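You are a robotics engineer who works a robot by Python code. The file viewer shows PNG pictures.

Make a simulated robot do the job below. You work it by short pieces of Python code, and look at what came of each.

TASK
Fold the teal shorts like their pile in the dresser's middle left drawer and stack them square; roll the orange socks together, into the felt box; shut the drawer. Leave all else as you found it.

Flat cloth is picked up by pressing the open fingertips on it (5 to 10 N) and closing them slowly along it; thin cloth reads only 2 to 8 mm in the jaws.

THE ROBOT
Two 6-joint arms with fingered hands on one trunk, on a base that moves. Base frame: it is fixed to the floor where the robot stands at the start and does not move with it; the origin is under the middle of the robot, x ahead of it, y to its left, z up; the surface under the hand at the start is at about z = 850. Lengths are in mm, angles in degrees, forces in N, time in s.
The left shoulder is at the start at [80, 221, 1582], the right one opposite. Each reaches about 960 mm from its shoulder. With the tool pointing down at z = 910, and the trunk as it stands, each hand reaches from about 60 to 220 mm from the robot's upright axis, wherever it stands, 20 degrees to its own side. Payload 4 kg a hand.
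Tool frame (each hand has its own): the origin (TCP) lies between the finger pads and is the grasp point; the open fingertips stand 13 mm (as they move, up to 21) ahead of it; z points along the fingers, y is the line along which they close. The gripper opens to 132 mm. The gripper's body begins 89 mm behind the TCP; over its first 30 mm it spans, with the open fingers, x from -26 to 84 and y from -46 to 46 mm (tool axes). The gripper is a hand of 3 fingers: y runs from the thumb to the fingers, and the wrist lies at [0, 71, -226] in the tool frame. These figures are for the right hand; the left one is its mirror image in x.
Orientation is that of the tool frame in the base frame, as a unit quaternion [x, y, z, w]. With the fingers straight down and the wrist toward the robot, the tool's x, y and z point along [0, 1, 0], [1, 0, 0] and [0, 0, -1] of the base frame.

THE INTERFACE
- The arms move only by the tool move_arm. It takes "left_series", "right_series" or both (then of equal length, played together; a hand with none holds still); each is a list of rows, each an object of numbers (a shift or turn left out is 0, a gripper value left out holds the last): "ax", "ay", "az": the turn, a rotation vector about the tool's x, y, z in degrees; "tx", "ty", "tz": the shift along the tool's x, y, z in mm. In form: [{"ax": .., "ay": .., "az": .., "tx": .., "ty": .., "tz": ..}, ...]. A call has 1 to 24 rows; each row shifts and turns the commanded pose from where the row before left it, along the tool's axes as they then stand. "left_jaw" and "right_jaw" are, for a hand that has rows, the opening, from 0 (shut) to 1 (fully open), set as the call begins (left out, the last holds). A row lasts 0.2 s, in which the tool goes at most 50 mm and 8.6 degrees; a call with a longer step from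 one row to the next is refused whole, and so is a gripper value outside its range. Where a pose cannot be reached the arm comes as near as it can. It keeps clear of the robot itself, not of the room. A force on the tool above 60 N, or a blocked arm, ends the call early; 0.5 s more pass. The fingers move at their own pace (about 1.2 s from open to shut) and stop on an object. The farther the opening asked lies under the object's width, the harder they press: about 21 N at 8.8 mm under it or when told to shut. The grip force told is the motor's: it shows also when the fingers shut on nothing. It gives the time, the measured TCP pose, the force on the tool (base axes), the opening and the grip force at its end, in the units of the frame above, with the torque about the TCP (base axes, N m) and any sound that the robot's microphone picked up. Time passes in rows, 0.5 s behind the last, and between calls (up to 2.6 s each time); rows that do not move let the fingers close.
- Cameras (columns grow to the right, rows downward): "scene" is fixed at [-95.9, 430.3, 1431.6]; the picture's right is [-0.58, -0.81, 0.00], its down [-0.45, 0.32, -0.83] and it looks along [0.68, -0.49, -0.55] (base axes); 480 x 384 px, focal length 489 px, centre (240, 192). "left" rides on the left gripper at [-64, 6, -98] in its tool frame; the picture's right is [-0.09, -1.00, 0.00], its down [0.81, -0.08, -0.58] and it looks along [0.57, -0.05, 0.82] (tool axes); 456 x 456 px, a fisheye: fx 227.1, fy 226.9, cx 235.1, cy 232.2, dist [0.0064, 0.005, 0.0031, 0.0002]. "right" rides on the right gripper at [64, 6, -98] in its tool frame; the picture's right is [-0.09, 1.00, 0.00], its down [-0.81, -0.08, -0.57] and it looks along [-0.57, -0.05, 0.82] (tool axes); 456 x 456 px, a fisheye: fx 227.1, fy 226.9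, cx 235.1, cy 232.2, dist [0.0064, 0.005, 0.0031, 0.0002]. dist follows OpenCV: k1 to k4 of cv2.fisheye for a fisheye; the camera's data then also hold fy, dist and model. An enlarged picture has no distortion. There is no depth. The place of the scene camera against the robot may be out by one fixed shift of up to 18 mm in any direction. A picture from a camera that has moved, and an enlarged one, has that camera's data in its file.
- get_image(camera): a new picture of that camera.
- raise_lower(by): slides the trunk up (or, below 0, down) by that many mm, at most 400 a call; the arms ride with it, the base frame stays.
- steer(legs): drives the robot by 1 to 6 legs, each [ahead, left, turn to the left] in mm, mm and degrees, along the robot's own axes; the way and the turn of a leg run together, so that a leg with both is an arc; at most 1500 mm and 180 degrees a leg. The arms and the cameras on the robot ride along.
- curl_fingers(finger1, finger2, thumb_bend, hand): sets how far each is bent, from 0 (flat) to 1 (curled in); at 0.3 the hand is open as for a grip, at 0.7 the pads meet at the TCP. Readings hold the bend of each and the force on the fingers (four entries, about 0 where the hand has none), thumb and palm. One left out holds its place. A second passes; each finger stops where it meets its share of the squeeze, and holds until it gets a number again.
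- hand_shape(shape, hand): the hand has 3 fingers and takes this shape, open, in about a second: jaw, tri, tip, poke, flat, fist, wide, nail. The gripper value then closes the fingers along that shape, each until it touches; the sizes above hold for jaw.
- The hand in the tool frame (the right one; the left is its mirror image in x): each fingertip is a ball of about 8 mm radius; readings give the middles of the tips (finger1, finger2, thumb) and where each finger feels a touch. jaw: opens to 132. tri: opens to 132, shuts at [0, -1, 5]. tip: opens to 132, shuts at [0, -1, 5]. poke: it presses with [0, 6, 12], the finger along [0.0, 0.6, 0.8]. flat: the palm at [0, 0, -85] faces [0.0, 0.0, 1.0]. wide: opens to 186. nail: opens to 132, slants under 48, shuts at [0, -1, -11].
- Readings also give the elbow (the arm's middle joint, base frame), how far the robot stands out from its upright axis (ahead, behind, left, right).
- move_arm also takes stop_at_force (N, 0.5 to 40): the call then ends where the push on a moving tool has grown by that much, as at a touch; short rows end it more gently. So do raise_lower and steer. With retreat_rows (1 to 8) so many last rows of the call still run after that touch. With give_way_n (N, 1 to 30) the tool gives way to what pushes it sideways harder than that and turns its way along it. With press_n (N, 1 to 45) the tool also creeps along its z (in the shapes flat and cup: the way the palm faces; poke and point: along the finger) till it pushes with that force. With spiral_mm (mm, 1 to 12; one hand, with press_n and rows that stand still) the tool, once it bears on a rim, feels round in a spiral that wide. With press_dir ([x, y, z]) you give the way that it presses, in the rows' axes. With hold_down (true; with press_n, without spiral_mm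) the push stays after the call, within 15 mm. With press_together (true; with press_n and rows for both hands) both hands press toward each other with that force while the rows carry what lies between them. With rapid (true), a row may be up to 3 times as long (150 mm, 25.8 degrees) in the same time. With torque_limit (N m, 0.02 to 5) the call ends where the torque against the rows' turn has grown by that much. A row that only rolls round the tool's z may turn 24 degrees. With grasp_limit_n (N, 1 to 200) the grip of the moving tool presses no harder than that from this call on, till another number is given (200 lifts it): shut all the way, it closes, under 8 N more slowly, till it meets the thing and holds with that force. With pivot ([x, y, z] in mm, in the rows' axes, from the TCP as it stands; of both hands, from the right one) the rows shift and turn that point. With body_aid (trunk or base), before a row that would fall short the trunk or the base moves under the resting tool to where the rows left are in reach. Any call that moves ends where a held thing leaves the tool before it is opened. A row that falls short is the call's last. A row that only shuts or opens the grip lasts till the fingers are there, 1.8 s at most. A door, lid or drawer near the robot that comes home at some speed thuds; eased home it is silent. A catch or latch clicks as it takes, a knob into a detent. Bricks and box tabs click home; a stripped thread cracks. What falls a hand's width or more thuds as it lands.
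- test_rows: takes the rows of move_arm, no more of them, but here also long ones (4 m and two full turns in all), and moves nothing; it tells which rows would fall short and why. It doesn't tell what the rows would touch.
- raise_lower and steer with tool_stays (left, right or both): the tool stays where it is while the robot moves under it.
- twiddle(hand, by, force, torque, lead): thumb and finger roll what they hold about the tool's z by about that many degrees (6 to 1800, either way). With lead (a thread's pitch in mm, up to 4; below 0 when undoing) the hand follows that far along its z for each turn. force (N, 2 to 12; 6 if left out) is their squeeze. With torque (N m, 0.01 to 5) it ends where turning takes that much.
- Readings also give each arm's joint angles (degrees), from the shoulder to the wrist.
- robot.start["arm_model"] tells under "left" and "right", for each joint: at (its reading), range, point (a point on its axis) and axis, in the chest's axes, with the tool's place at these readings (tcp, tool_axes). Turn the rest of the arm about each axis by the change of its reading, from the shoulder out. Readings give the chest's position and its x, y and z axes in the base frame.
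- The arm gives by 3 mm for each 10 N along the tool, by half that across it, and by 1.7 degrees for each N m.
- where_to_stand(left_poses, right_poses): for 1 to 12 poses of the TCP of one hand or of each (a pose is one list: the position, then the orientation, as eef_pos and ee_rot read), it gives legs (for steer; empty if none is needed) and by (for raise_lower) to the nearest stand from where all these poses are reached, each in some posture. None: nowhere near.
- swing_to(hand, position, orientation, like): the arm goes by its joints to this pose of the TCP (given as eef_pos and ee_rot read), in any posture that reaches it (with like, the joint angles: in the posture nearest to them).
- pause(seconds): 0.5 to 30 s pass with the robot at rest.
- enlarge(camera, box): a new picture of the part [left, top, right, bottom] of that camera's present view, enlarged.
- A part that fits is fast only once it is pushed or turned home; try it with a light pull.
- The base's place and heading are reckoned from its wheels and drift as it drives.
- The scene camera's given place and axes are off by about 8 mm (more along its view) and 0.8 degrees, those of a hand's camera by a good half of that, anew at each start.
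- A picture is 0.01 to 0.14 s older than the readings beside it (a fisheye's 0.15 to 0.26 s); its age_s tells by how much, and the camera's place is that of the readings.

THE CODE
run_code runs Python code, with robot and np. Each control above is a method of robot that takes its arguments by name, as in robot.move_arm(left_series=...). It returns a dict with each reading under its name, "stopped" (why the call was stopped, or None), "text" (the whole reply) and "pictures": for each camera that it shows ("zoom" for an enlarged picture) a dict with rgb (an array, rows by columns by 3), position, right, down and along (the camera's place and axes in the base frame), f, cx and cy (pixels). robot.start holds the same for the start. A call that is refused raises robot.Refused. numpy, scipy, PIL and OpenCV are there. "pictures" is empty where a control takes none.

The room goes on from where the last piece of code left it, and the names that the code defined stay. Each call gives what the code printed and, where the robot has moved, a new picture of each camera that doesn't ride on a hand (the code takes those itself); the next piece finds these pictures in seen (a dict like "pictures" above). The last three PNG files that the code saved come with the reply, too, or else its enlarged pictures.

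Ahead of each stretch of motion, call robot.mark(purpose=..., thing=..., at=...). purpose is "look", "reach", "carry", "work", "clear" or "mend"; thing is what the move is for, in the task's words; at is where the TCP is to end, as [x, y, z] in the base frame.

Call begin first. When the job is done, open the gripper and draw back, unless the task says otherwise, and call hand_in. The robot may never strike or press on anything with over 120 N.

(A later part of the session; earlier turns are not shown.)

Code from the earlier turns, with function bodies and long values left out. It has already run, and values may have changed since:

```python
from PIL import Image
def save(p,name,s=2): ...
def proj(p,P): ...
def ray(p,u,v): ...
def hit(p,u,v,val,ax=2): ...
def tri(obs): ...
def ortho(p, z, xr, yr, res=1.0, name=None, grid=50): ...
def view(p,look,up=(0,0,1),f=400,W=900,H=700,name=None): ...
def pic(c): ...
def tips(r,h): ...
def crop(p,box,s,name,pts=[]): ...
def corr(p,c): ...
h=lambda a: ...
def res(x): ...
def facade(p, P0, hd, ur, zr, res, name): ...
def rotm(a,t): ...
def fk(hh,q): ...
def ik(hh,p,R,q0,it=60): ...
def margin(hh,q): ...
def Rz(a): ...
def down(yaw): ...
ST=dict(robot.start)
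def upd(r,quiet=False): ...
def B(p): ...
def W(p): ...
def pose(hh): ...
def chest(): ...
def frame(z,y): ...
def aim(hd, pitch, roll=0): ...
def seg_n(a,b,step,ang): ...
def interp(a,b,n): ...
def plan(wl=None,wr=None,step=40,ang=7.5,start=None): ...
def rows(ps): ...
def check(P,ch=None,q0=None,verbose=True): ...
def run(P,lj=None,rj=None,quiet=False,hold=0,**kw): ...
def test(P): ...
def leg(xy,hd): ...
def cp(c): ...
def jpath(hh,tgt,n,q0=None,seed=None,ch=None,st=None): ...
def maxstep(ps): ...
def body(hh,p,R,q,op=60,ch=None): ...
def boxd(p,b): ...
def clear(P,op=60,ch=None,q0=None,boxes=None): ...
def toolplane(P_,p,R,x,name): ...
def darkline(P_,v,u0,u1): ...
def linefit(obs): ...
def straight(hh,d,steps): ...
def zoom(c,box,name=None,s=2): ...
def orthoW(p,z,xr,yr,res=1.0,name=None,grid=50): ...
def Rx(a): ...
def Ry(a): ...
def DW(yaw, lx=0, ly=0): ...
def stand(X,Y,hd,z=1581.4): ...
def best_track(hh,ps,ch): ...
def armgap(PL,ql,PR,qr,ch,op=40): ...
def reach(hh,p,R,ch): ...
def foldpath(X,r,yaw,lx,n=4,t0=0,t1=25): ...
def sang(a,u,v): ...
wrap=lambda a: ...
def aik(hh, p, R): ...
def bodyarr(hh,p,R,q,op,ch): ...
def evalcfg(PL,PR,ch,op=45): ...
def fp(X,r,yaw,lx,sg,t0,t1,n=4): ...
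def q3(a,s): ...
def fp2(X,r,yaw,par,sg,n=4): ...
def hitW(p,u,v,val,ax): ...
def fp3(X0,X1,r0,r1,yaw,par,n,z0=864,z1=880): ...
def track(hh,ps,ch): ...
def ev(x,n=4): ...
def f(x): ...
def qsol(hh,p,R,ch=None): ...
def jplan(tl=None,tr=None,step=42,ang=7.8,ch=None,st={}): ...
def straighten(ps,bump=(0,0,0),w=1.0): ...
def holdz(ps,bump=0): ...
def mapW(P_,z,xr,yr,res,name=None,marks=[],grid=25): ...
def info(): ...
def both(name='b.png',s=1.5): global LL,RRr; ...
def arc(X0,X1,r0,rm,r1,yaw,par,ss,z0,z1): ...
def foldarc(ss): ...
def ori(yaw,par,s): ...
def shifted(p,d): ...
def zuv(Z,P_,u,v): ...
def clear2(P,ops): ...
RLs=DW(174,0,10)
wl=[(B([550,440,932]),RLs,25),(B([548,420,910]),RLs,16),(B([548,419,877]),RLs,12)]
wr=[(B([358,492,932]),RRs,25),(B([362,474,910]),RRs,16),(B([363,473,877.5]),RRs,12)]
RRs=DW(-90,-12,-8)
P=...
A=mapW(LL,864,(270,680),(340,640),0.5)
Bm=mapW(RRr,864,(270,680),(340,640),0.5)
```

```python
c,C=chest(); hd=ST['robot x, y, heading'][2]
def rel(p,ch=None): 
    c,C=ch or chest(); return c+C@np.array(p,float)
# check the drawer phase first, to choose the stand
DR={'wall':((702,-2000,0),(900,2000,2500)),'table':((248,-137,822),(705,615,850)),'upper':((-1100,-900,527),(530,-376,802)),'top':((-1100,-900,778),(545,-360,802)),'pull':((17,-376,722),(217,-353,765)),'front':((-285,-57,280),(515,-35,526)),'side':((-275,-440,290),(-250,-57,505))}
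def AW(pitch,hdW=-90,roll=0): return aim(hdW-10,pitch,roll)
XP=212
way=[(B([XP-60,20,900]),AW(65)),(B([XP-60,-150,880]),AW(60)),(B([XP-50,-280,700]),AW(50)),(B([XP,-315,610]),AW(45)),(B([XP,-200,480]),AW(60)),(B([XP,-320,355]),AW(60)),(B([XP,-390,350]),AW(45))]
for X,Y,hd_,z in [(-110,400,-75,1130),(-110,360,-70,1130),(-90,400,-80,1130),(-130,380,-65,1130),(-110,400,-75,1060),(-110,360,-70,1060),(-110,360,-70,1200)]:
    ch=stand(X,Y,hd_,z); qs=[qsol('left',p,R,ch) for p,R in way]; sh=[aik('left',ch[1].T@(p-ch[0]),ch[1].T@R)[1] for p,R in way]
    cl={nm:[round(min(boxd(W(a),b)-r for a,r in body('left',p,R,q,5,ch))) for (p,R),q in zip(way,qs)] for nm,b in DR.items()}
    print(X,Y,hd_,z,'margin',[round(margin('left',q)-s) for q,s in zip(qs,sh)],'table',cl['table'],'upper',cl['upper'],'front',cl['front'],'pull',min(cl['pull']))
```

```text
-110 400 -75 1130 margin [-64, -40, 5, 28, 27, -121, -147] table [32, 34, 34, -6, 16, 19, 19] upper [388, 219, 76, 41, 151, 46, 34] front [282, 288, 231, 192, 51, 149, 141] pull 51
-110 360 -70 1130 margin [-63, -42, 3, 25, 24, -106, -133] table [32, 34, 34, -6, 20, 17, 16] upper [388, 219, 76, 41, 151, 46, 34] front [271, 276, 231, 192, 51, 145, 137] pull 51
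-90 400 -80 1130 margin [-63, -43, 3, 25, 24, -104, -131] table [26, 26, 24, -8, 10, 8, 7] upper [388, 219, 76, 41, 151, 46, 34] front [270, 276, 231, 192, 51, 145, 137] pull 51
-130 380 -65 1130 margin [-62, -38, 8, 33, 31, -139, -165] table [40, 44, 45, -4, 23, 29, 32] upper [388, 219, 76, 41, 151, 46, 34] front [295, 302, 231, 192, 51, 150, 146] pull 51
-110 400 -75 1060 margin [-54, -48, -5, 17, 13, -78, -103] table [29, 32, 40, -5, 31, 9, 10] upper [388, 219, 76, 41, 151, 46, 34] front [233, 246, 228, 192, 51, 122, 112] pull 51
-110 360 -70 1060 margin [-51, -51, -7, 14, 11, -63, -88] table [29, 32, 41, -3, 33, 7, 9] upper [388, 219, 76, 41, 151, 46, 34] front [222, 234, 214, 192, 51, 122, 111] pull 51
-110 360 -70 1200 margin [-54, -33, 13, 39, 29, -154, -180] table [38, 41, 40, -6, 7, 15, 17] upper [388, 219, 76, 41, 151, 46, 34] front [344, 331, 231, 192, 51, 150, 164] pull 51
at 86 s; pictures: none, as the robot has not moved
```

```python
way=[(B([130,-255,660]),AW(30)),(B([170,-300,640]),AW(35)),(B([XP,-320,600]),AW(40)),(B([XP,-200,480]),AW(60)),(B([XP,-320,355]),AW(60)),(B([XP,-390,350]),AW(45))]
for X,Y,hd_,z in [(-110,350,-92,990),(-130,350,-95,990),(-150,350,-95,970),(-150,360,-100,970),(-120,360,-100,990)]:
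    ch=stand(X,Y,hd_,z); qs=[qsol('left',p,R,ch) for p,R in way]; sh=[aik('left',ch[1].T@(p-ch[0]),ch[1].T@R)[1] for p,R in way]
    cl={nm:[round(min(boxd(W(a),b)-r for a,r in body('left',p,R,q,5,ch))) for (p,R),q in zip(way,qs)] for nm,b in DR.items()}
    print(X,Y,hd_,z,'margin',[round(margin('left',q)-s) for q,s in zip(qs,sh)],'table',cl['table'],'upper',cl['upper'],'front',cl['front'],'rel',(way[0][0]-ch[0])@ch[1])
RIDLE=(rel([565,-150,-350]),C@aim(82,35,-150)); print(W(RIDLE[0]),qsol('right',*RIDLE))
RLp=DW(180,0,0)
P=jplan((B([592,458,905]),RLp),RIDLE)
P['left']=straighten(P['left'],(0,0,10)); P['right']=straighten(P['right'],(0,0,0),0.5)
check(P); clear(P,60); clear2(P,(60,30)); print(np.array([W(p) for p,R in P['right']])[::2]); test(P)
```

```text
-110 350 -92 990 margin [1, 0, 2, -5, 24, 37] table [56, 18, 8, 55, 51, 49] upper [102, 57, 36, 151, 46, 34] front [153, 124, 114, 51, 61, 69] rel [ 591.3  261.  -330. ]
-130 350 -95 990 margin [0, 0, 2, -5, 24, 40] table [56, 18, 8, 55, 72, 67] upper [102, 57, 36, 151, 46, 34] front [150, 119, 109, 51, 60, 66] rel [ 575.   311.7 -330. ]
-150 350 -95 970 margin [-3, -3, -1, -8, 20, 42] table [56, 18, 8, 55, 88, 86] upper [102, 57, 36, 151, 46, 34] front [134, 100, 92, 51, 51, 56] rel [ 573.3  331.7 -310. ]
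-150 360 -100 970 margin [-4, -4, -1, -8, 20, 41] table [56, 18, 8, 55, 97, 94] upper [102, 57, 36, 151, 46, 34] front [131, 97, 88, 51, 50, 54] rel [ 552.   382.5 -310. ]
-120 360 -100 990 margin [0, -1, 1, -6, 23, 44] table [56, 18, 8, 55, 72, 69] upper [102, 57, 36, 151, 46, 34] front [149, 116, 105, 51, 57, 62] rel [ 557.2  353.  -330. ]
[ 222.9  156.4 1158. ] [ 18.4  11.8   0.   99.2  87.8 -81.9 135.4]
  left rows 15 err 0.2 margin 29 jump 2 end q [   6.6    5.1    0.    89.8  -31.1  -69.  -126.9] min|j6| 59
  right rows 15 err 0.0 margin 27 jump 5 end q [ 18.4  11.8   0.   99.3  87.8 -81.9 135.4] min|j6| 82
  left {'wall': (41, 15, 5), 'picture': (164, 12, 9), 'table': (41, 15, 0)}
  right {'wall': (280, 0, 7), 'picture': (338, 3, 7), 'table': (58, 0, 1)}
  arms (37, 0, 10, 7)
  arm gap (37, 0, 10, 7)  wall 41.0
[[ 349.2  606.   929.7]
 [ 348.3  546.1  956.5]
 [ 343.   484.8  984.4]
 [ 333.   422.7 1013.6]
 [ 317.9  360.6 1043.9]
 [ 297.5  299.3 1075.3]
 [ 271.6  239.9 1107.8]
 [ 240.4  183.3 1141.1]]
every row is in reach
left fingertips at the last pose, as now bent (base frame): [[616.0, 369.0, 899.0], [612.0, 345.0, 899.0], [713.0, 340.0, 901.0]]
right fingertips at the last pose, as now bent (base frame): [[243.0, 109.0, 1143.0], [244.0, 131.0, 1152.0], [255.0, 113.0, 1162.0]]
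at 86 s; pictures: scene
```

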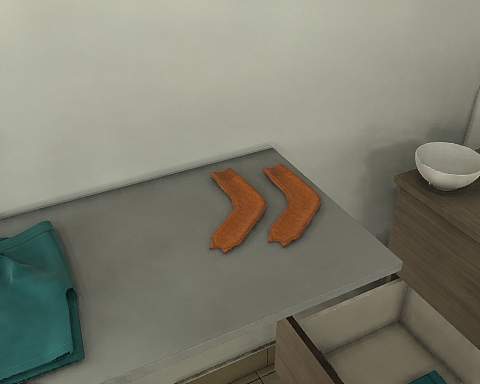

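```python
robot.mark(purpose='reach',thing='waistband of the teal shorts',at=[float(v) for v in B([592,458,868])])
r=run(P,lj=46/132,rj=0.8); both('b.png')
print(W(tips(ST,'left')))
A=mapW(LL,862,(270,680),(340,640),0.5,marks=W(tips(ST,'left'))); Bm=mapW(RRr,862,(270,680),(340,640),0.5)
Image.fromarray(np.hstack([np.array(A),np.array(Bm)])).save('a.png')
```

```text
t 89.8 stopped None base [142.9, 689.7, -65.2] chest [144.6, 688.5, 1508.5]
  left W [592.1 457.9 904.5] F [7.3, 4.1, -1.2] open 46.2 grip 0.2 q [6.4, 4.4, 0.0, 90.8, -31.5, -69.5, -126.8]
  right W [ 221.   155.7 1156.6] F [0.6, -0.1, 4.0] open 105.6 grip 0.0 q [18.9, 11.0, 0.0, 100.2, 88.3, -82.3, 135.5]
[[561.6 469.4 900.1]
 [560.4 446.2 899.1]
 [624.2 457.9 900.8]]
at 90 s; pictures: scene, b.png, a.png
```

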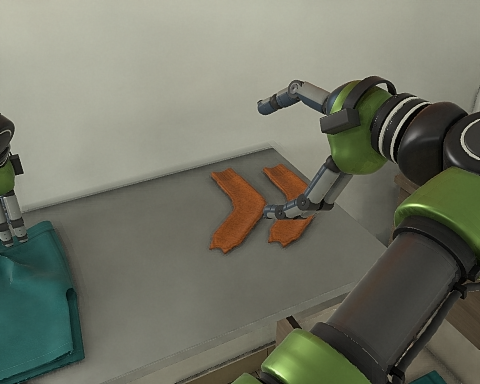

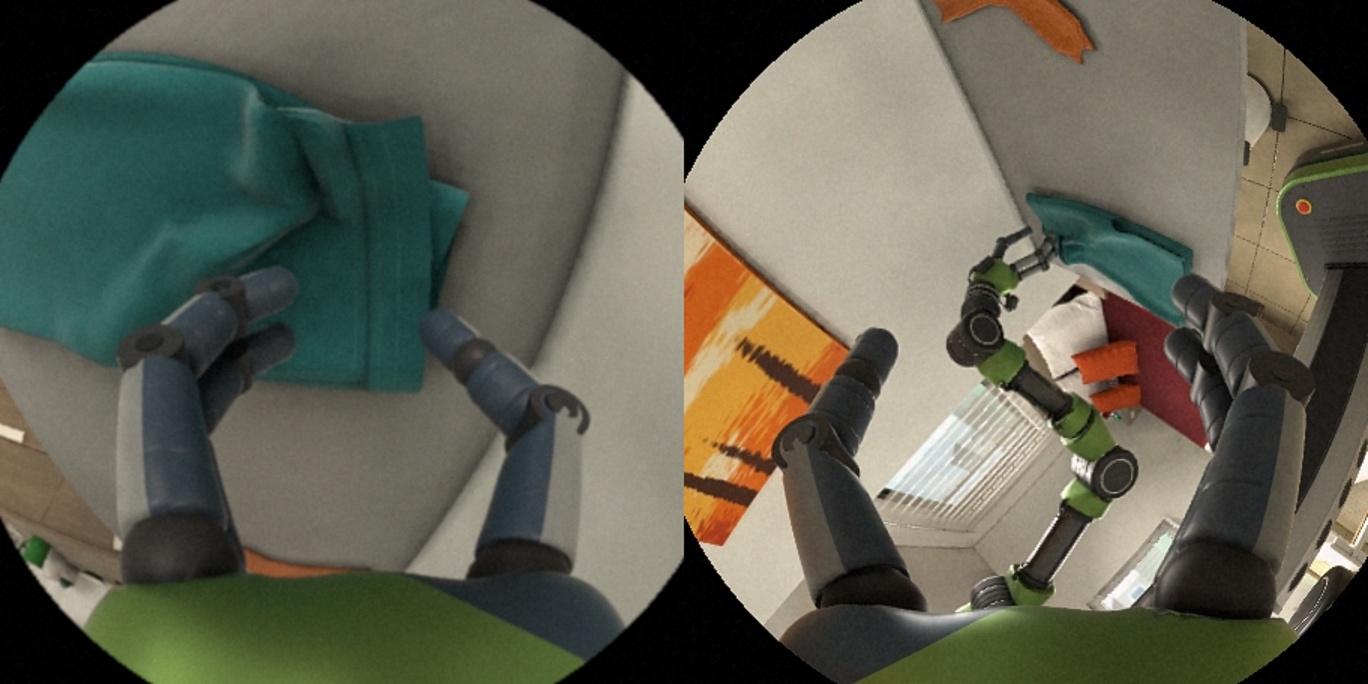

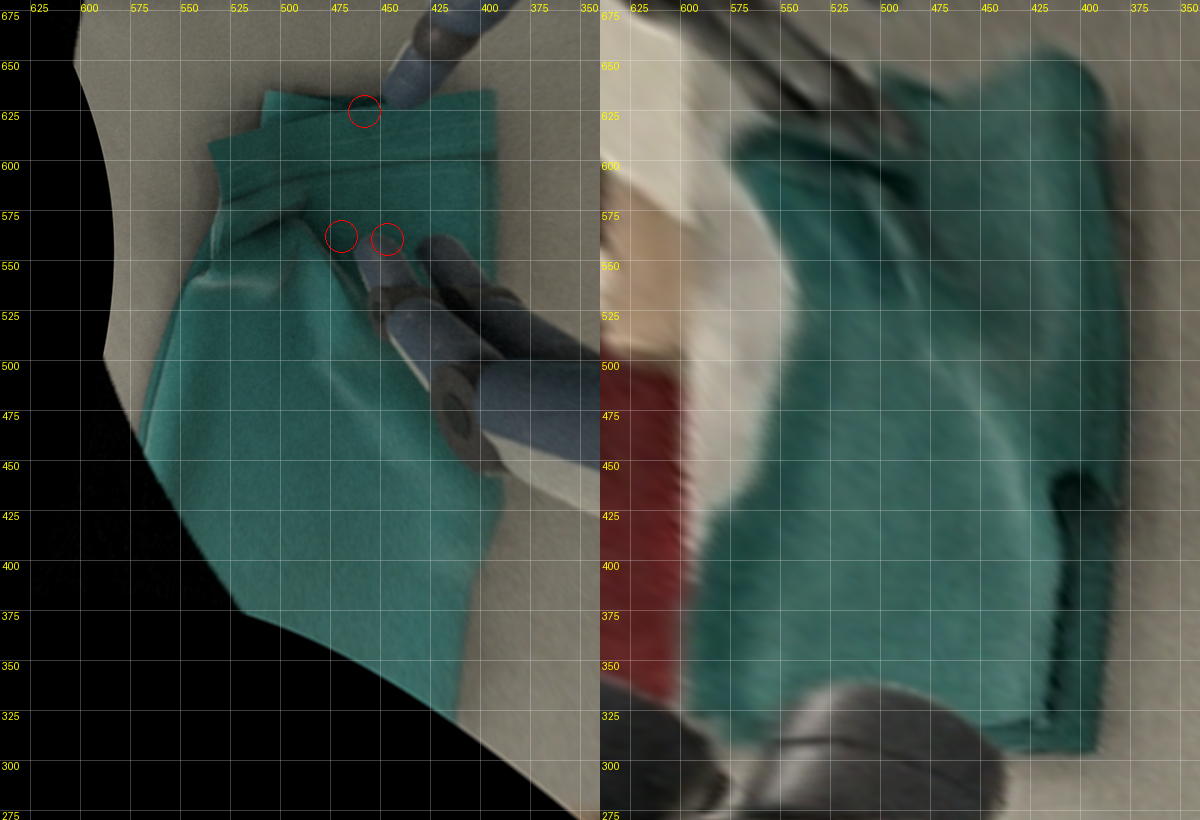

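```python
FL0=np.array(ST['left_force']);FR0=np.array(ST['right_force'])
P=plan([(B([590,461,880]),RLp,13),(B([590,461,871]),RLp,5)]); r=run(P,quiet=True)
r=upd(robot.move_arm(left_series=[{'tx':0}]*7,press_n=8.5)); info(); print(W(tips(ST,'left')))
robot.mark(purpose='work',thing='pinch the waistband of the teal shorts',at=[float(v) for v in B([580,461,868])])
r=upd(robot.move_arm(left_series=[{'ty':1.7}]*6+[{'tx':0}]*2,press_n=8.5,left_jaw=0,grasp_limit_n=6)); info()
r=upd(robot.move_arm(left_series=[{'tx':0}]*2,left_jaw=0,grasp_limit_n=200)); info(); print(ST['left_fingertips'])
both('b.png'); zoom('right',[215,115,305,205],'a.png');
```

```text
t 92.7 stopped None base [142.9, 689.7, -65.2] chest [143.4, 689.6, 1508.6]
  left W [590.5 461.  867.7] F [6.7, 5.1, 8.9] open 45.3 grip 0.0 q [6.9, 4.3, 0.0, 84.7, -32.2, -63.5, -123.9]
  right W [ 220.4  156.3 1156.3] F [0.3, 0.3, 4.1] open 105.6 grip 0.1 q [18.9, 11.0, 0.0, 100.1, 88.3, -82.3, 135.4]
  dF L [-0.8  0.9 10.1] R [-0.4  0.3  0.1] fingers [0.0, 0.0, 0.0, 0.1, 0.1, 0.0] [0.0, 0.1, 0.0, 0.0, 0.0, 0.0]
[[560.2 472.9 863.2]
 [558.7 449.7 862.5]
 [622.6 460.7 863.9]]
t 95.0 stopped None base [142.9, 689.7, -65.2] chest [143.0, 689.4, 1508.6]
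  left W [579.3 460.4 868.2] F [4.2, 3.7, 8.1] open 12.0 grip 0.1 q [5.7, 3.2, 0.0, 86.1, -32.5, -64.4, -123.0]
  right W [ 220.   156.1 1156.4] F [0.9, 0.1, 3.9] open 105.6 grip 0.0 q [18.9, 11.0, 0.0, 100.1, 88.3, -82.3, 135.4]
  dF L [-3.  -0.9  9.3] R [ 0.3  0.2 -0.1] fingers [0.0, 0.1, 0.0, 0.0, 0.0, 0.1] [0.0, 0.1, 0.0, 0.0, 0.0, 0.1]
t 95.6 stopped None base [142.9, 689.7, -65.2] chest [143.5, 689.1, 1508.5]
  left W [579.3 460.8 866.8] F [4.6, 4.0, 5.2] open 11.3 grip 21.2 q [5.7, 3.1, 0.0, 86.0, -32.5, -64.3, -122.9]
  right W [ 220.5  156.1 1156.4] F [0.8, 0.4, 3.7] open 105.6 grip 0.1 q [18.9, 11.0, 0.0, 100.1, 88.3, -82.3, 135.4]
  dF L [-2.6 -0.6  6.4] R [ 0.1  0.5 -0.3] fingers [0.1, 0.0, 0.0, 0.1, 0.1, 0.1] [0.1, 0.0, 0.0, 0.0, 0.0, 0.0]
[[-11.7, 6.4, 3.7], [11.8, 8.3, 3.8], [-0.7, -14.0, 2.0]]
at 96 s; pictures: scene, b.png, a.png
```

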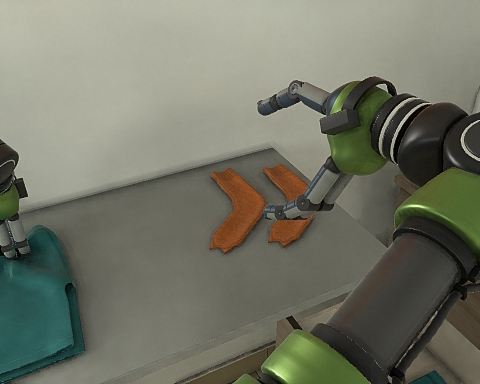

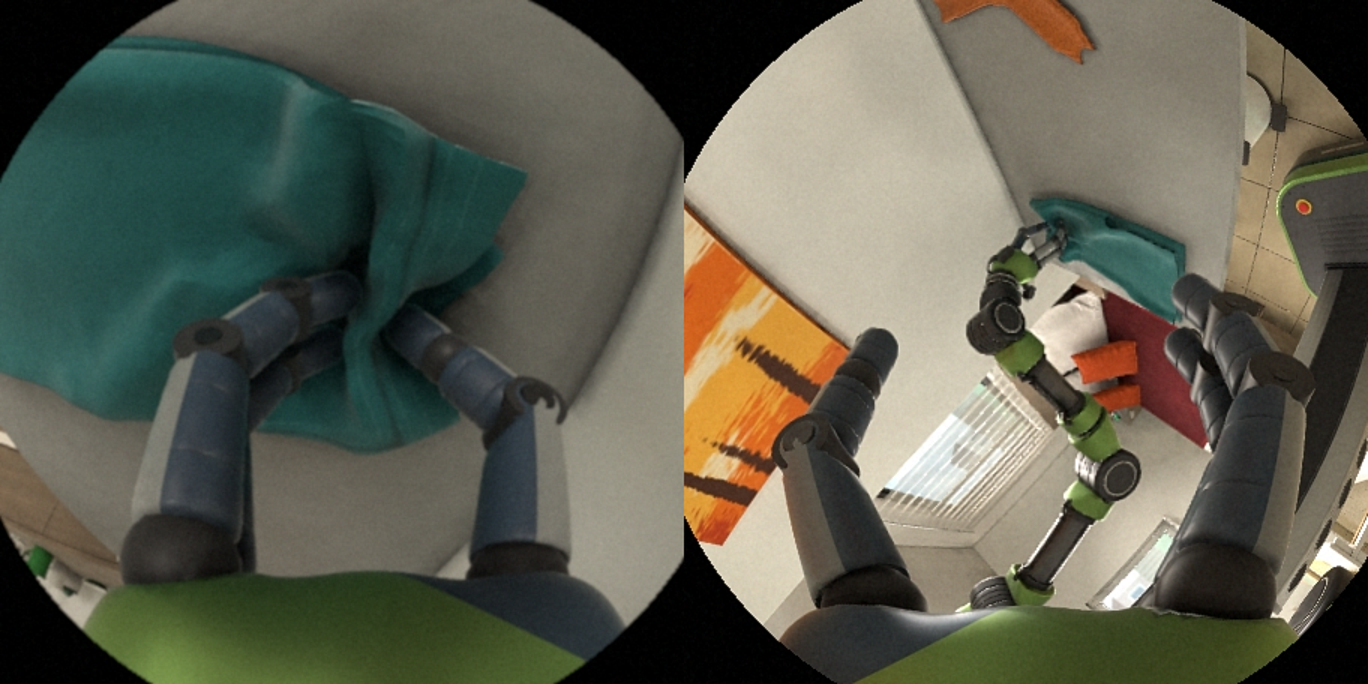

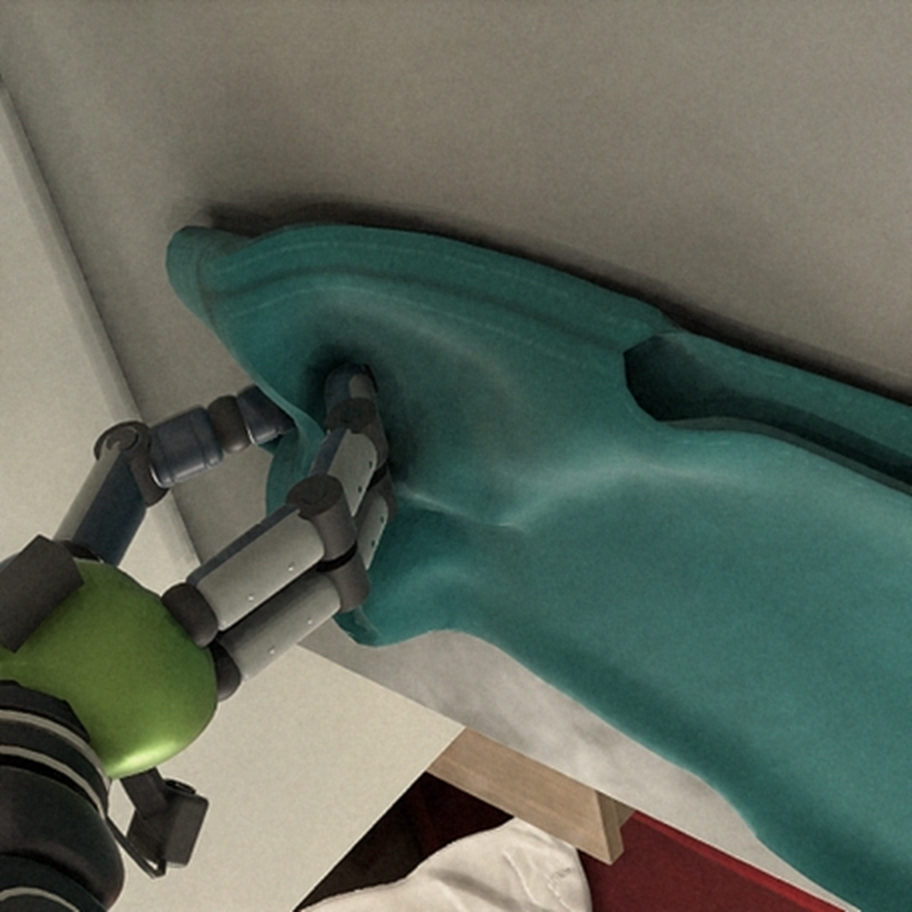

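```python
robot.mark(purpose='carry',thing='teal shorts',at=[float(v) for v in B([212,-320,600])])
P=plan([(B([577,461,878]),RLp,6),(B([520,461,970]),DW(190,-8,0),18)]); check(P)
r=run(P); info(); both('b.png'); zoom('right',[215,115,335,235],'a.png'); zoom('scene',[0,170,160,384],'c.png');
```

```text
left rows 9 err 0.1 margin 29 jump 3 end q [  -6.2   -2.3    0.   107.   -44.2  -85.8 -112.5] min|j6| 64
t 98.0 stopped None base [142.9, 689.7, -65.2] chest [144.2, 688.7, 1508.5]
  left W [521.  461.1 967.4] F [7.2, 3.5, -2.1] open 9.9 grip 21.2 q [-6.5, -2.9, 0.0, 107.5, -44.6, -85.7, -112.0]
  right W [ 221.4  156.  1156.5] F [0.7, 0.0, 4.0] open 105.6 grip 0.0 q [18.8, 11.0, 0.0, 100.2, 88.3, -82.2, 135.5]
  dF L [ 0.  -0.6 -0.9] R [0.1 0.1 0. ] fingers [0.1, 0.1, 0.0, 0.1, 0.0, 0.0] [0.0, 0.1, 0.1, 0.0, 0.1, 0.1]
at 98 s; pictures: scene, b.png, a.png, c.png
```

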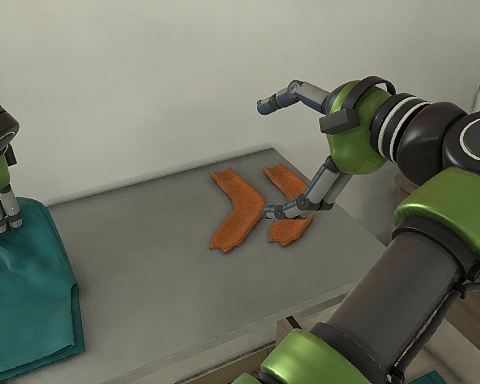

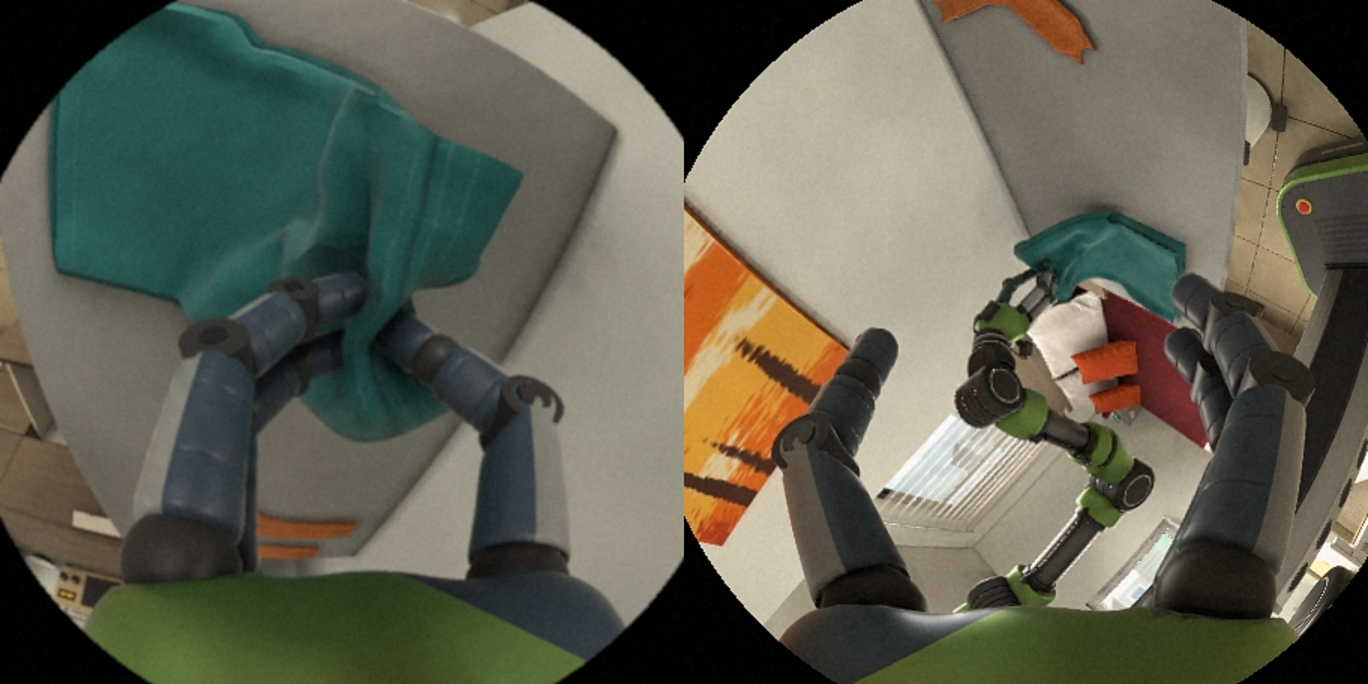

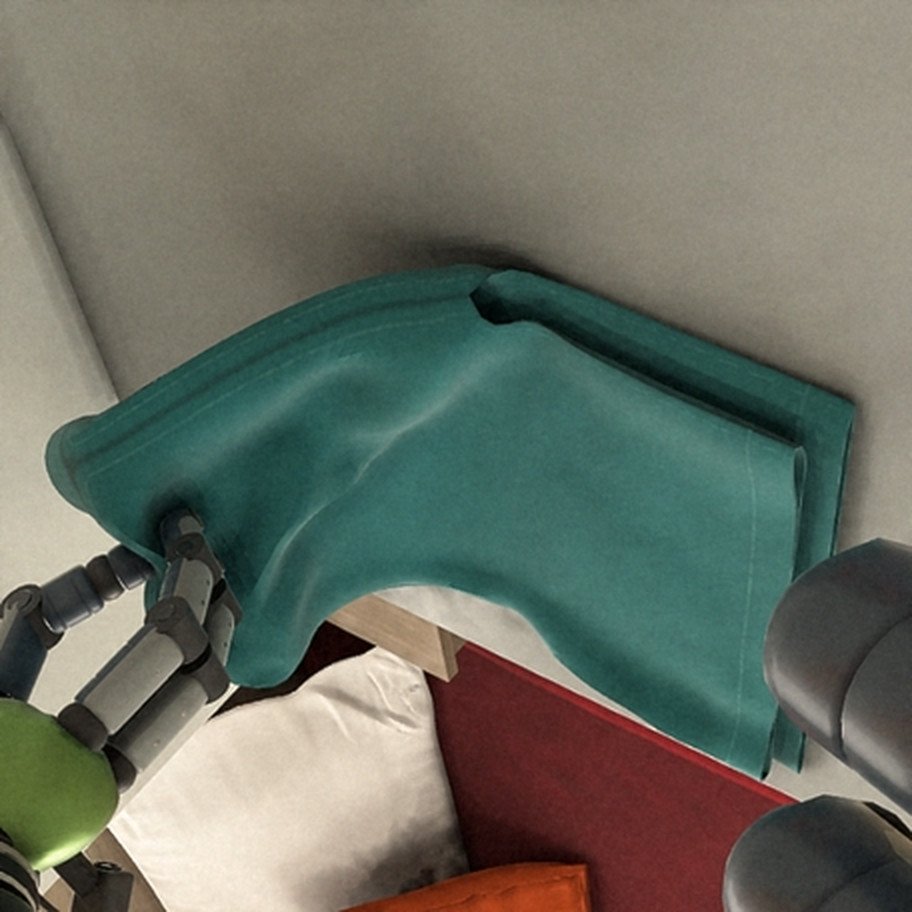

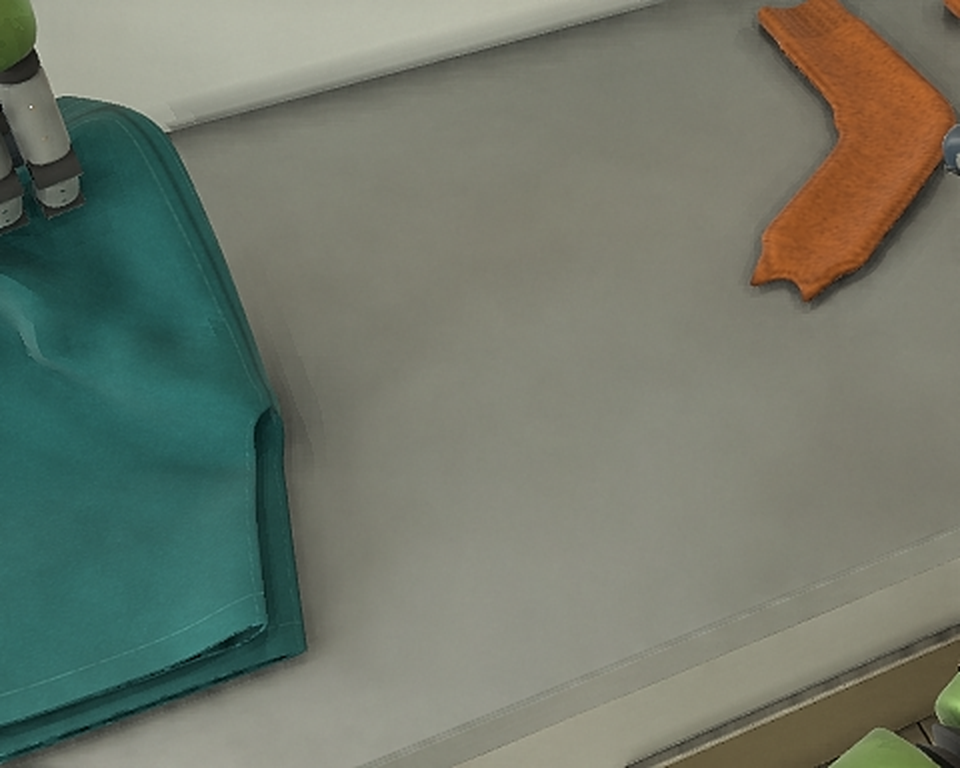

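```python
c,C=chest(); hW=ST['robot x, y, heading'][2]+10
CAR=(rel([590,250,-345]),AW(18,hW+2)); print(W(CAR[0]),qsol('left',*CAR))
def liftpath(zs,hs,ps,xy):
    return [(B([xy[i][0],xy[i][1],zs[i]]),AW(ps[i],hs[i]),22) for i in range(len(zs))]
e=W(CAR[0])
for hs,ps in [([215,250,280,hW+362],[85,65,38,18]),([205,245,280,hW+362],[88,55,30,18]),([225,260,285,hW+362],[80,55,32,18]),([215,255,285,hW+362],[75,45,25,18])]:
    wl=liftpath([1050,1120,1155,e[2]],hs,ps,[(490,450),(490,420),(525,385),e[:2]])
    P=plan(wl,ang=6); check(P); clear(P,10)
```

```text
[ 564.7  363.1 1162.3] [  4.3  -2.6   0.  127.8   1.3 -93.3  -1.9]
  left rows 25 err 141.1 margin 0 jump 7 end q [  4.3  -2.6   0.  127.8   1.3 -93.3  -1.9] min|j6| 85
  left {'wall': (113, 25, 0), 'picture': (111, 13, 9), 'table': (101, 0, 1)}
  arms (275, 0, 9, 1)
  left rows 27 err 104.0 margin 0 jump 6 end q [  4.3  -2.6   0.  127.8   1.3 -93.3  -1.9] min|j6| 85
  left {'wall': (113, 27, 0), 'picture': (102, 14, 9), 'table': (101, 0, 1)}
  arms (274, 1, 9, 1)
  left rows 26 err 120.2 margin 0 jump 6 end q [  4.3  -2.6   0.  127.8   1.3 -93.3  -1.9] min|j6| 85
  left {'wall': (113, 26, 0), 'picture': (119, 13, 9), 'table': (101, 0, 1)}
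  arms (275, 0, 9, 1)
  left rows 25 err 70.7 margin 0 jump 6 end q [  4.3  -2.6   0.  127.8   1.3 -93.3  -1.9] min|j6| 85
  left {'wall': (113, 25, 0), 'picture': (110, 11, 9), 'table': (101, 0, 1)}
  arms (275, 0, 9, 1)
at 98 s; pictures: none, as the robot has not moved
```

```python
ch=chest()
for z in [1000,1060,1120,1160]:
  for xy in [(480,440),(520,380),(500,300)]:
    print(z,xy,'|'.join(''.join('%4d'%margin('left',qsol('left',B([*xy,z]),AW(p_,h_),ch)) for p_ in [80,55,30,10]) for h_ in [200,230,260,290]))
```

```text
1000 (480, 440)   10   7   4   4|  -3   3  10  13| -16   0  20  32| -24  -1  25  32
1000 (520, 380)   13  11  10  13|   0   6  13  18| -12   1  21  35| -20   0  30  39
1000 (500, 300)   14  14  17  10|   1   8  18  26| -10   4  25  43| -16   1  31  46
1060 (480, 440)    2  -2  -4  -4| -11  -6   0   6| -24 -10  10  24| -34 -12  17  21
1060 (520, 380)    5   1   1   2|  -7  -3   4  11| -20  -7  12  28| -29 -10  20  29
1060 (500, 300)    6   5   7  11|  -6   0   9  18| -18  -5  16  35| -25  -7  21  36
1120 (480, 440)   -5 -11 -13 -12| -18 -16  -8  -1| -32 -20   0  16| -43 -23   9  12
1120 (520, 380)   -1  -6  -7  -5| -14 -12  -3   3| -28 -17   2  19| -38 -20   9  21
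1120 (500, 300)    0  -2   0   2| -13  -8   1  11| -25 -14   6  26| -33 -16  11  27
1160 (480, 440)  -11 -18 -18 -16| -23 -23 -14  -5| -37 -27  -6  10| -49 -30   1   7
1160 (520, 380)   -6 -12 -12 -10| -19 -18  -9   0| -32 -23  -3  14| -43 -26   2  15
1160 (500, 300)   -4  -8  -6  -2| -17 -14  -3   6| -30 -19   0  21| -38 -22   4  23
at 98 s; pictures: none, as the robot has not moved
```

```python
wl=liftpath([1003,1050,1115,e[2]],[205,232,262,hW+362],[60,24,13,18],[(495,425),(487,385),(512,365),e[:2]])
P=plan(wl,ang=7); check(P); clear(P,10); test(P); print(maxstep(P['left']))
```

```text
left rows 25 err 0.0 margin 5 jump 8 end q [  4.3  -2.6   0.  127.8   1.3 -93.3  -1.9] min|j6| 85
  left {'wall': (44, 13, 9), 'picture': (65, 9, 9), 'table': (101, 0, 1)}
  arms (275, 0, 9, 1)
every row is in reach
left fingertips at the last pose, as now bent (base frame): [[602.0, 252.0, 1159.0], [625.0, 260.0, 1161.0], [610.0, 264.0, 1141.0]]
(np.float64(14.491376746189456), np.float64(6.749495510042434))
at 98 s; pictures: scene
```

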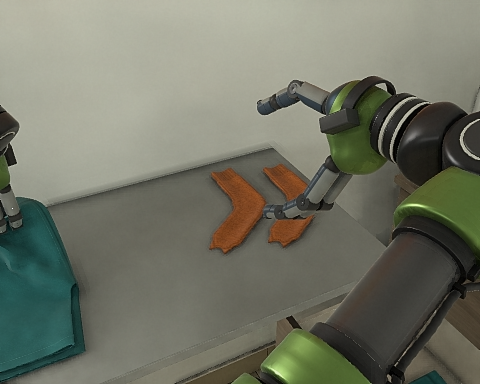

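```python
P=plan(wl,ang=7.6); print(len(P['left'])-1)
r=run(P); info(); both('b.png'); save(cp('scene'),'c.png')
uv=proj(RRr,pose('left')[0]-[0,0,130]); print(uv); ZR=zoom('right',[uv[0]-100,uv[1]-100,uv[0]+100,uv[1]+100],'a.png')
```

```text
23
t 103.2 stopped None base [142.9, 689.7, -65.2] chest [144.4, 688.6, 1508.5]
  left W [ 564.4  363.9 1161.9] F [0.5, 0.4, -1.6] open 9.2 grip 21.2 q [4.3, -3.3, 0.0, 128.8, 1.6, -93.4, -1.8]
  right W [ 221.6  156.  1156.5] F [0.5, 0.2, 4.0] open 105.6 grip 0.0 q [18.8, 11.0, 0.0, 100.2, 88.3, -82.3, 135.5]
  dF L [-6.1 -4.8 -0.4] R [-0.2  0.3  0. ] fingers [0.0, 0.0, 0.1, 0.1, 0.1, 0.0] [0.0, 0.0, 0.1, 0.0, 0.0, 0.1]
[196.6 166.6]
at 104 s; pictures: scene, b.png, c.png, a.png
```

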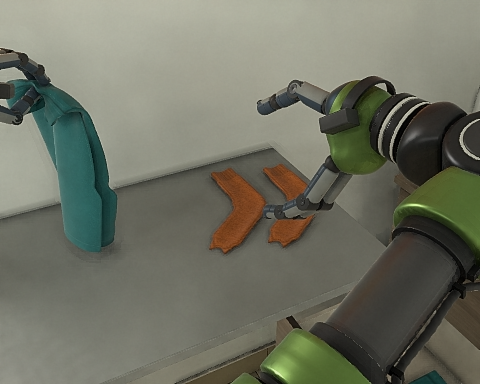

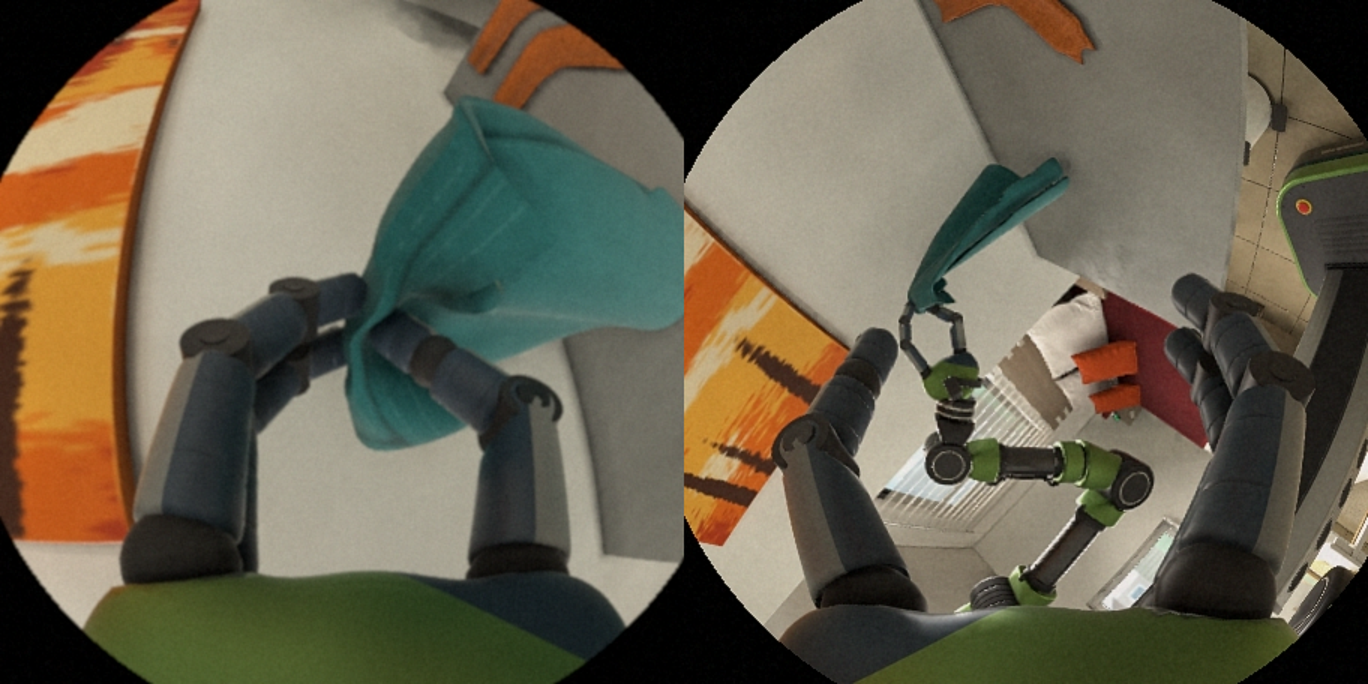

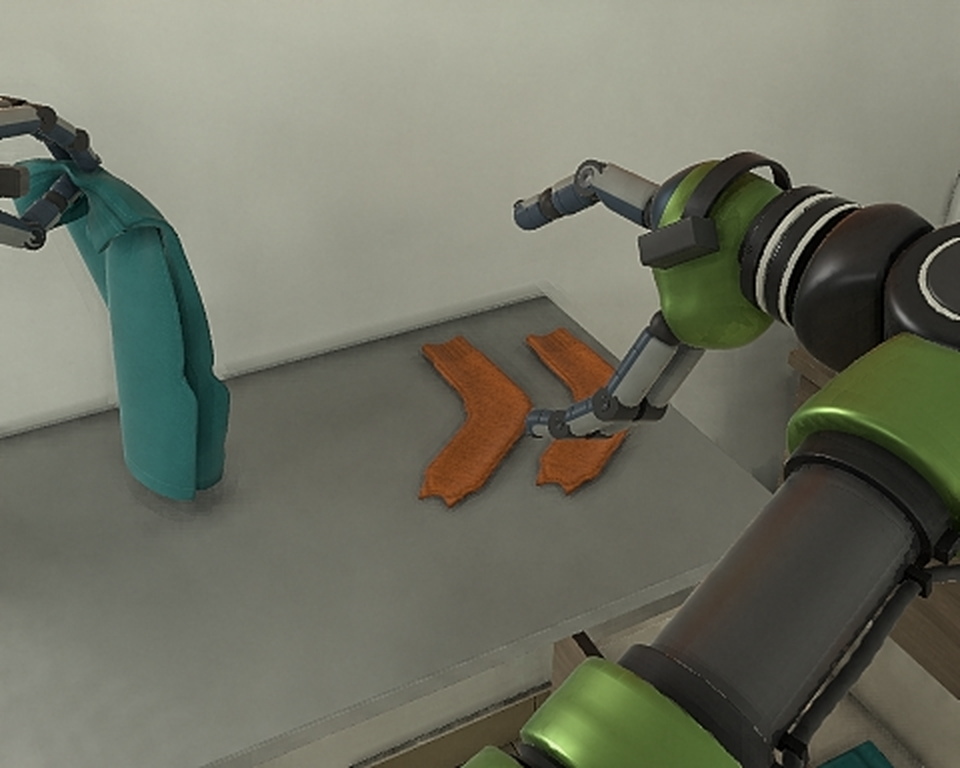

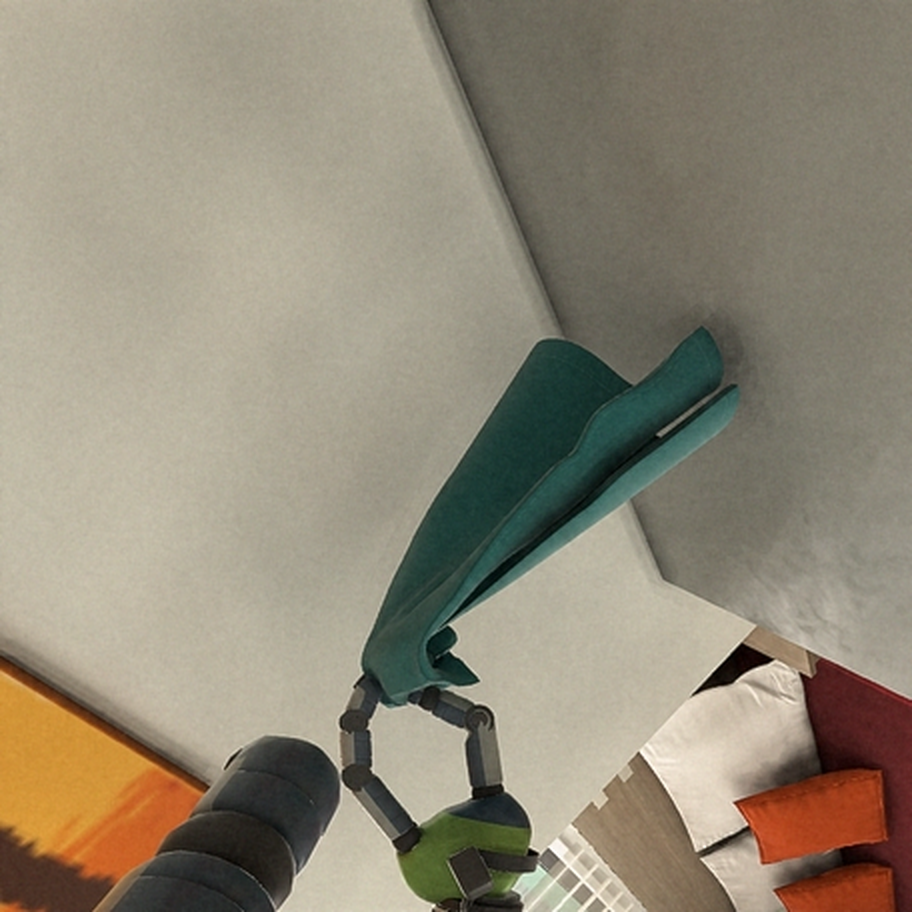

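```python
ZS=shifted(zoom('scene',[0,60,180,270],'a.png'),[-7,-20,0])
ZR2=zoom('right',[165,90,275,200],'b.png')
zoom('left',[230,40,456,266],'c.png');
```

```text
at 108 s; pictures: a.png, b.png, c.png
```

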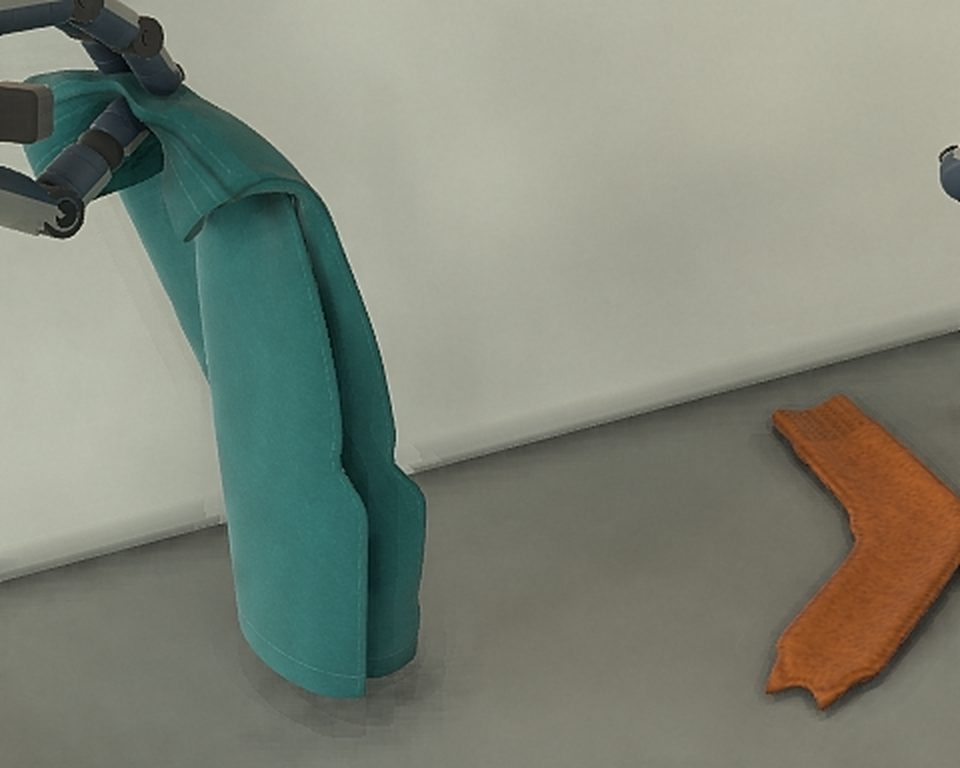

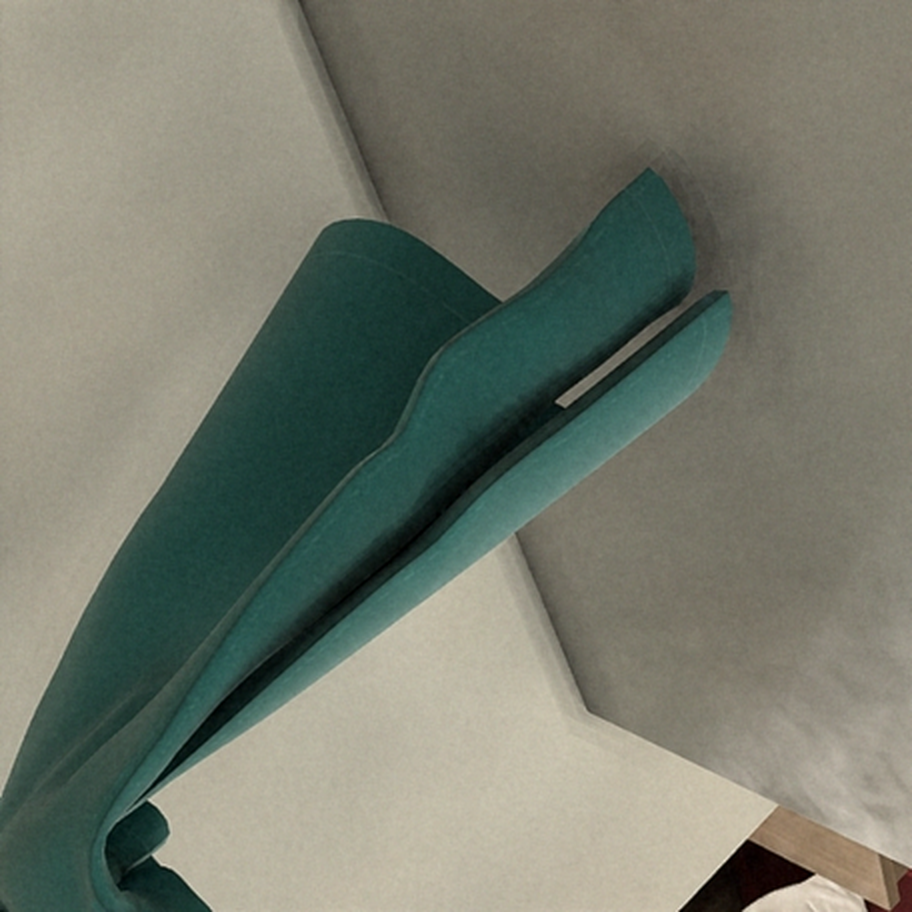

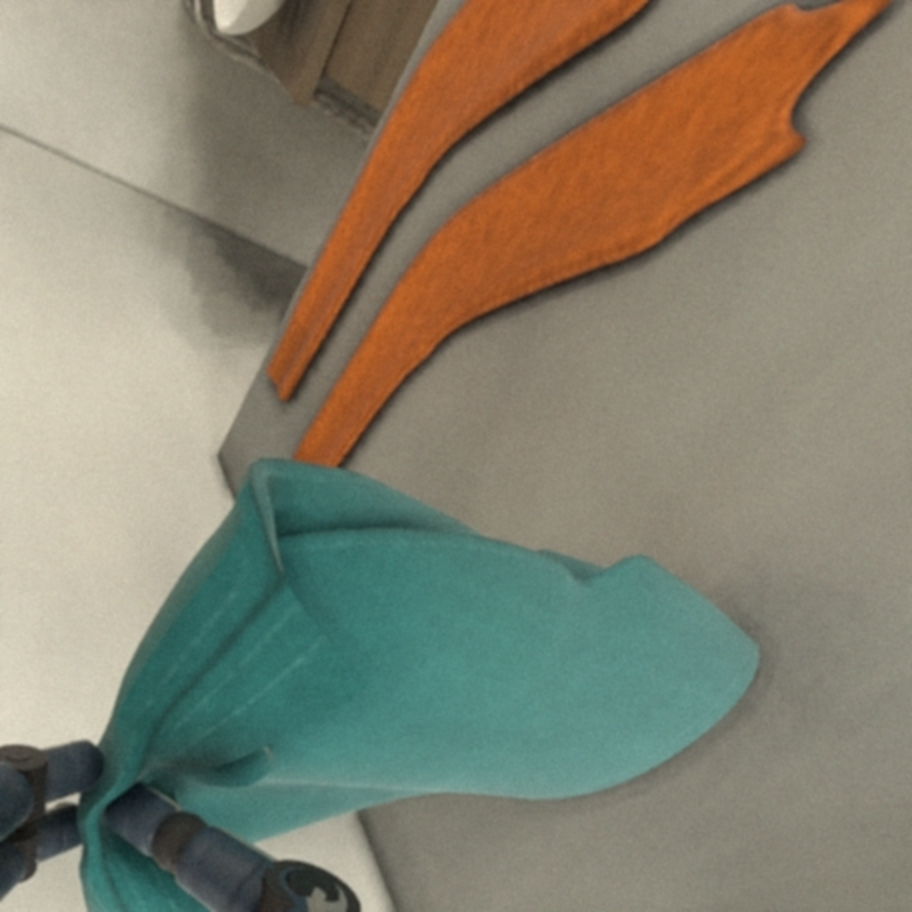

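```python
for a,b in [((363,696),(728,293)),((418,652),(652,168)),((343,465),(432,548)),((395,460),(392,437))]:
    X,e_=tri([(ZS,a[0]/2,a[1]/2),(ZR2,b[0]/2,b[1]/2)]); print(W(X),round(e_[0],1))
print([hitW(ZR2,350/2,220/2,x,0) for x in (580,620,660)])
ch=(chest()[0]+[0,0,72],chest()[1])
HD=-64; dv=np.array([np.cos(np.radians(HD)),np.sin(np.radians(HD)),0])
for st0,p0 in [((385,545),10),((385,545),18),((375,560),8),((400,560),8)]:
    s0=np.array([*st0,0.])
    wl=[(B(s0+[0,0,1185]),AW(p0,HD)),(B(s0+dv*20+[0,0,1140]),AW(p0+8,HD)),(B(s0+dv*180+[0,0,1020]),AW(50,HD)),(B(s0+dv*350+[0,0,885]),AW(55,HD))]
    P=plan(wl,start={'left':(pose('left')[0]+[0,0,72],pose('left')[1])}); check(P,ch); print([qsol('left',*w,ch) for w in wl][0],W(wl[-1][0]))
```

```text
[512.8 328.1 863.6] 0.3
[538.9 294.9 859. ] 0.2
[ 503.3  315.1 1001.7] 0.7
[517.9 290.6 989.4] 1.9
[array([580. , 267.1, 941.7]), array([620. , 286.5, 919.4]), array([660. , 305.9, 897.2])]
  left rows 20 err 0.2 margin 2 jump 27 end q [ -6.   37.    0.   25.   -0.2 -67.   -2.8] min|j6| 55
[ 19.5 -54.7   0.  144.4  21.8 -55.4 -35.3] [538.4 230.4 885. ]
  left rows 20 err 15.8 margin 0 jump 27 end q [ -6.   37.    0.   25.   -0.2 -67.   -2.8] min|j6| 67
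[ 13.1 -51.7   0.  148.5  12.5 -67.4 -23.8] [538.4 230.4 885. ]
  left rows 20 err 0.2 margin 2 jump 24 end q [ -6.2  29.9   0.   37.7  -0.2 -72.7  -2.7] min|j6| 54
[ 31.6 -58.3   0.  143.7  31.8 -55.6 -51.8] [528.4 245.4 885. ]
  left rows 20 err 0.3 margin 3 jump 24 end q [ -3.8  34.4   0.   29.9  -0.4 -69.2  -4.9] min|j6| 62
[ 40.8 -53.6   0.  143.   34.6 -64.  -58.1] [553.4 245.4 885. ]
at 108 s; pictures: none, as the robot has not moved
```

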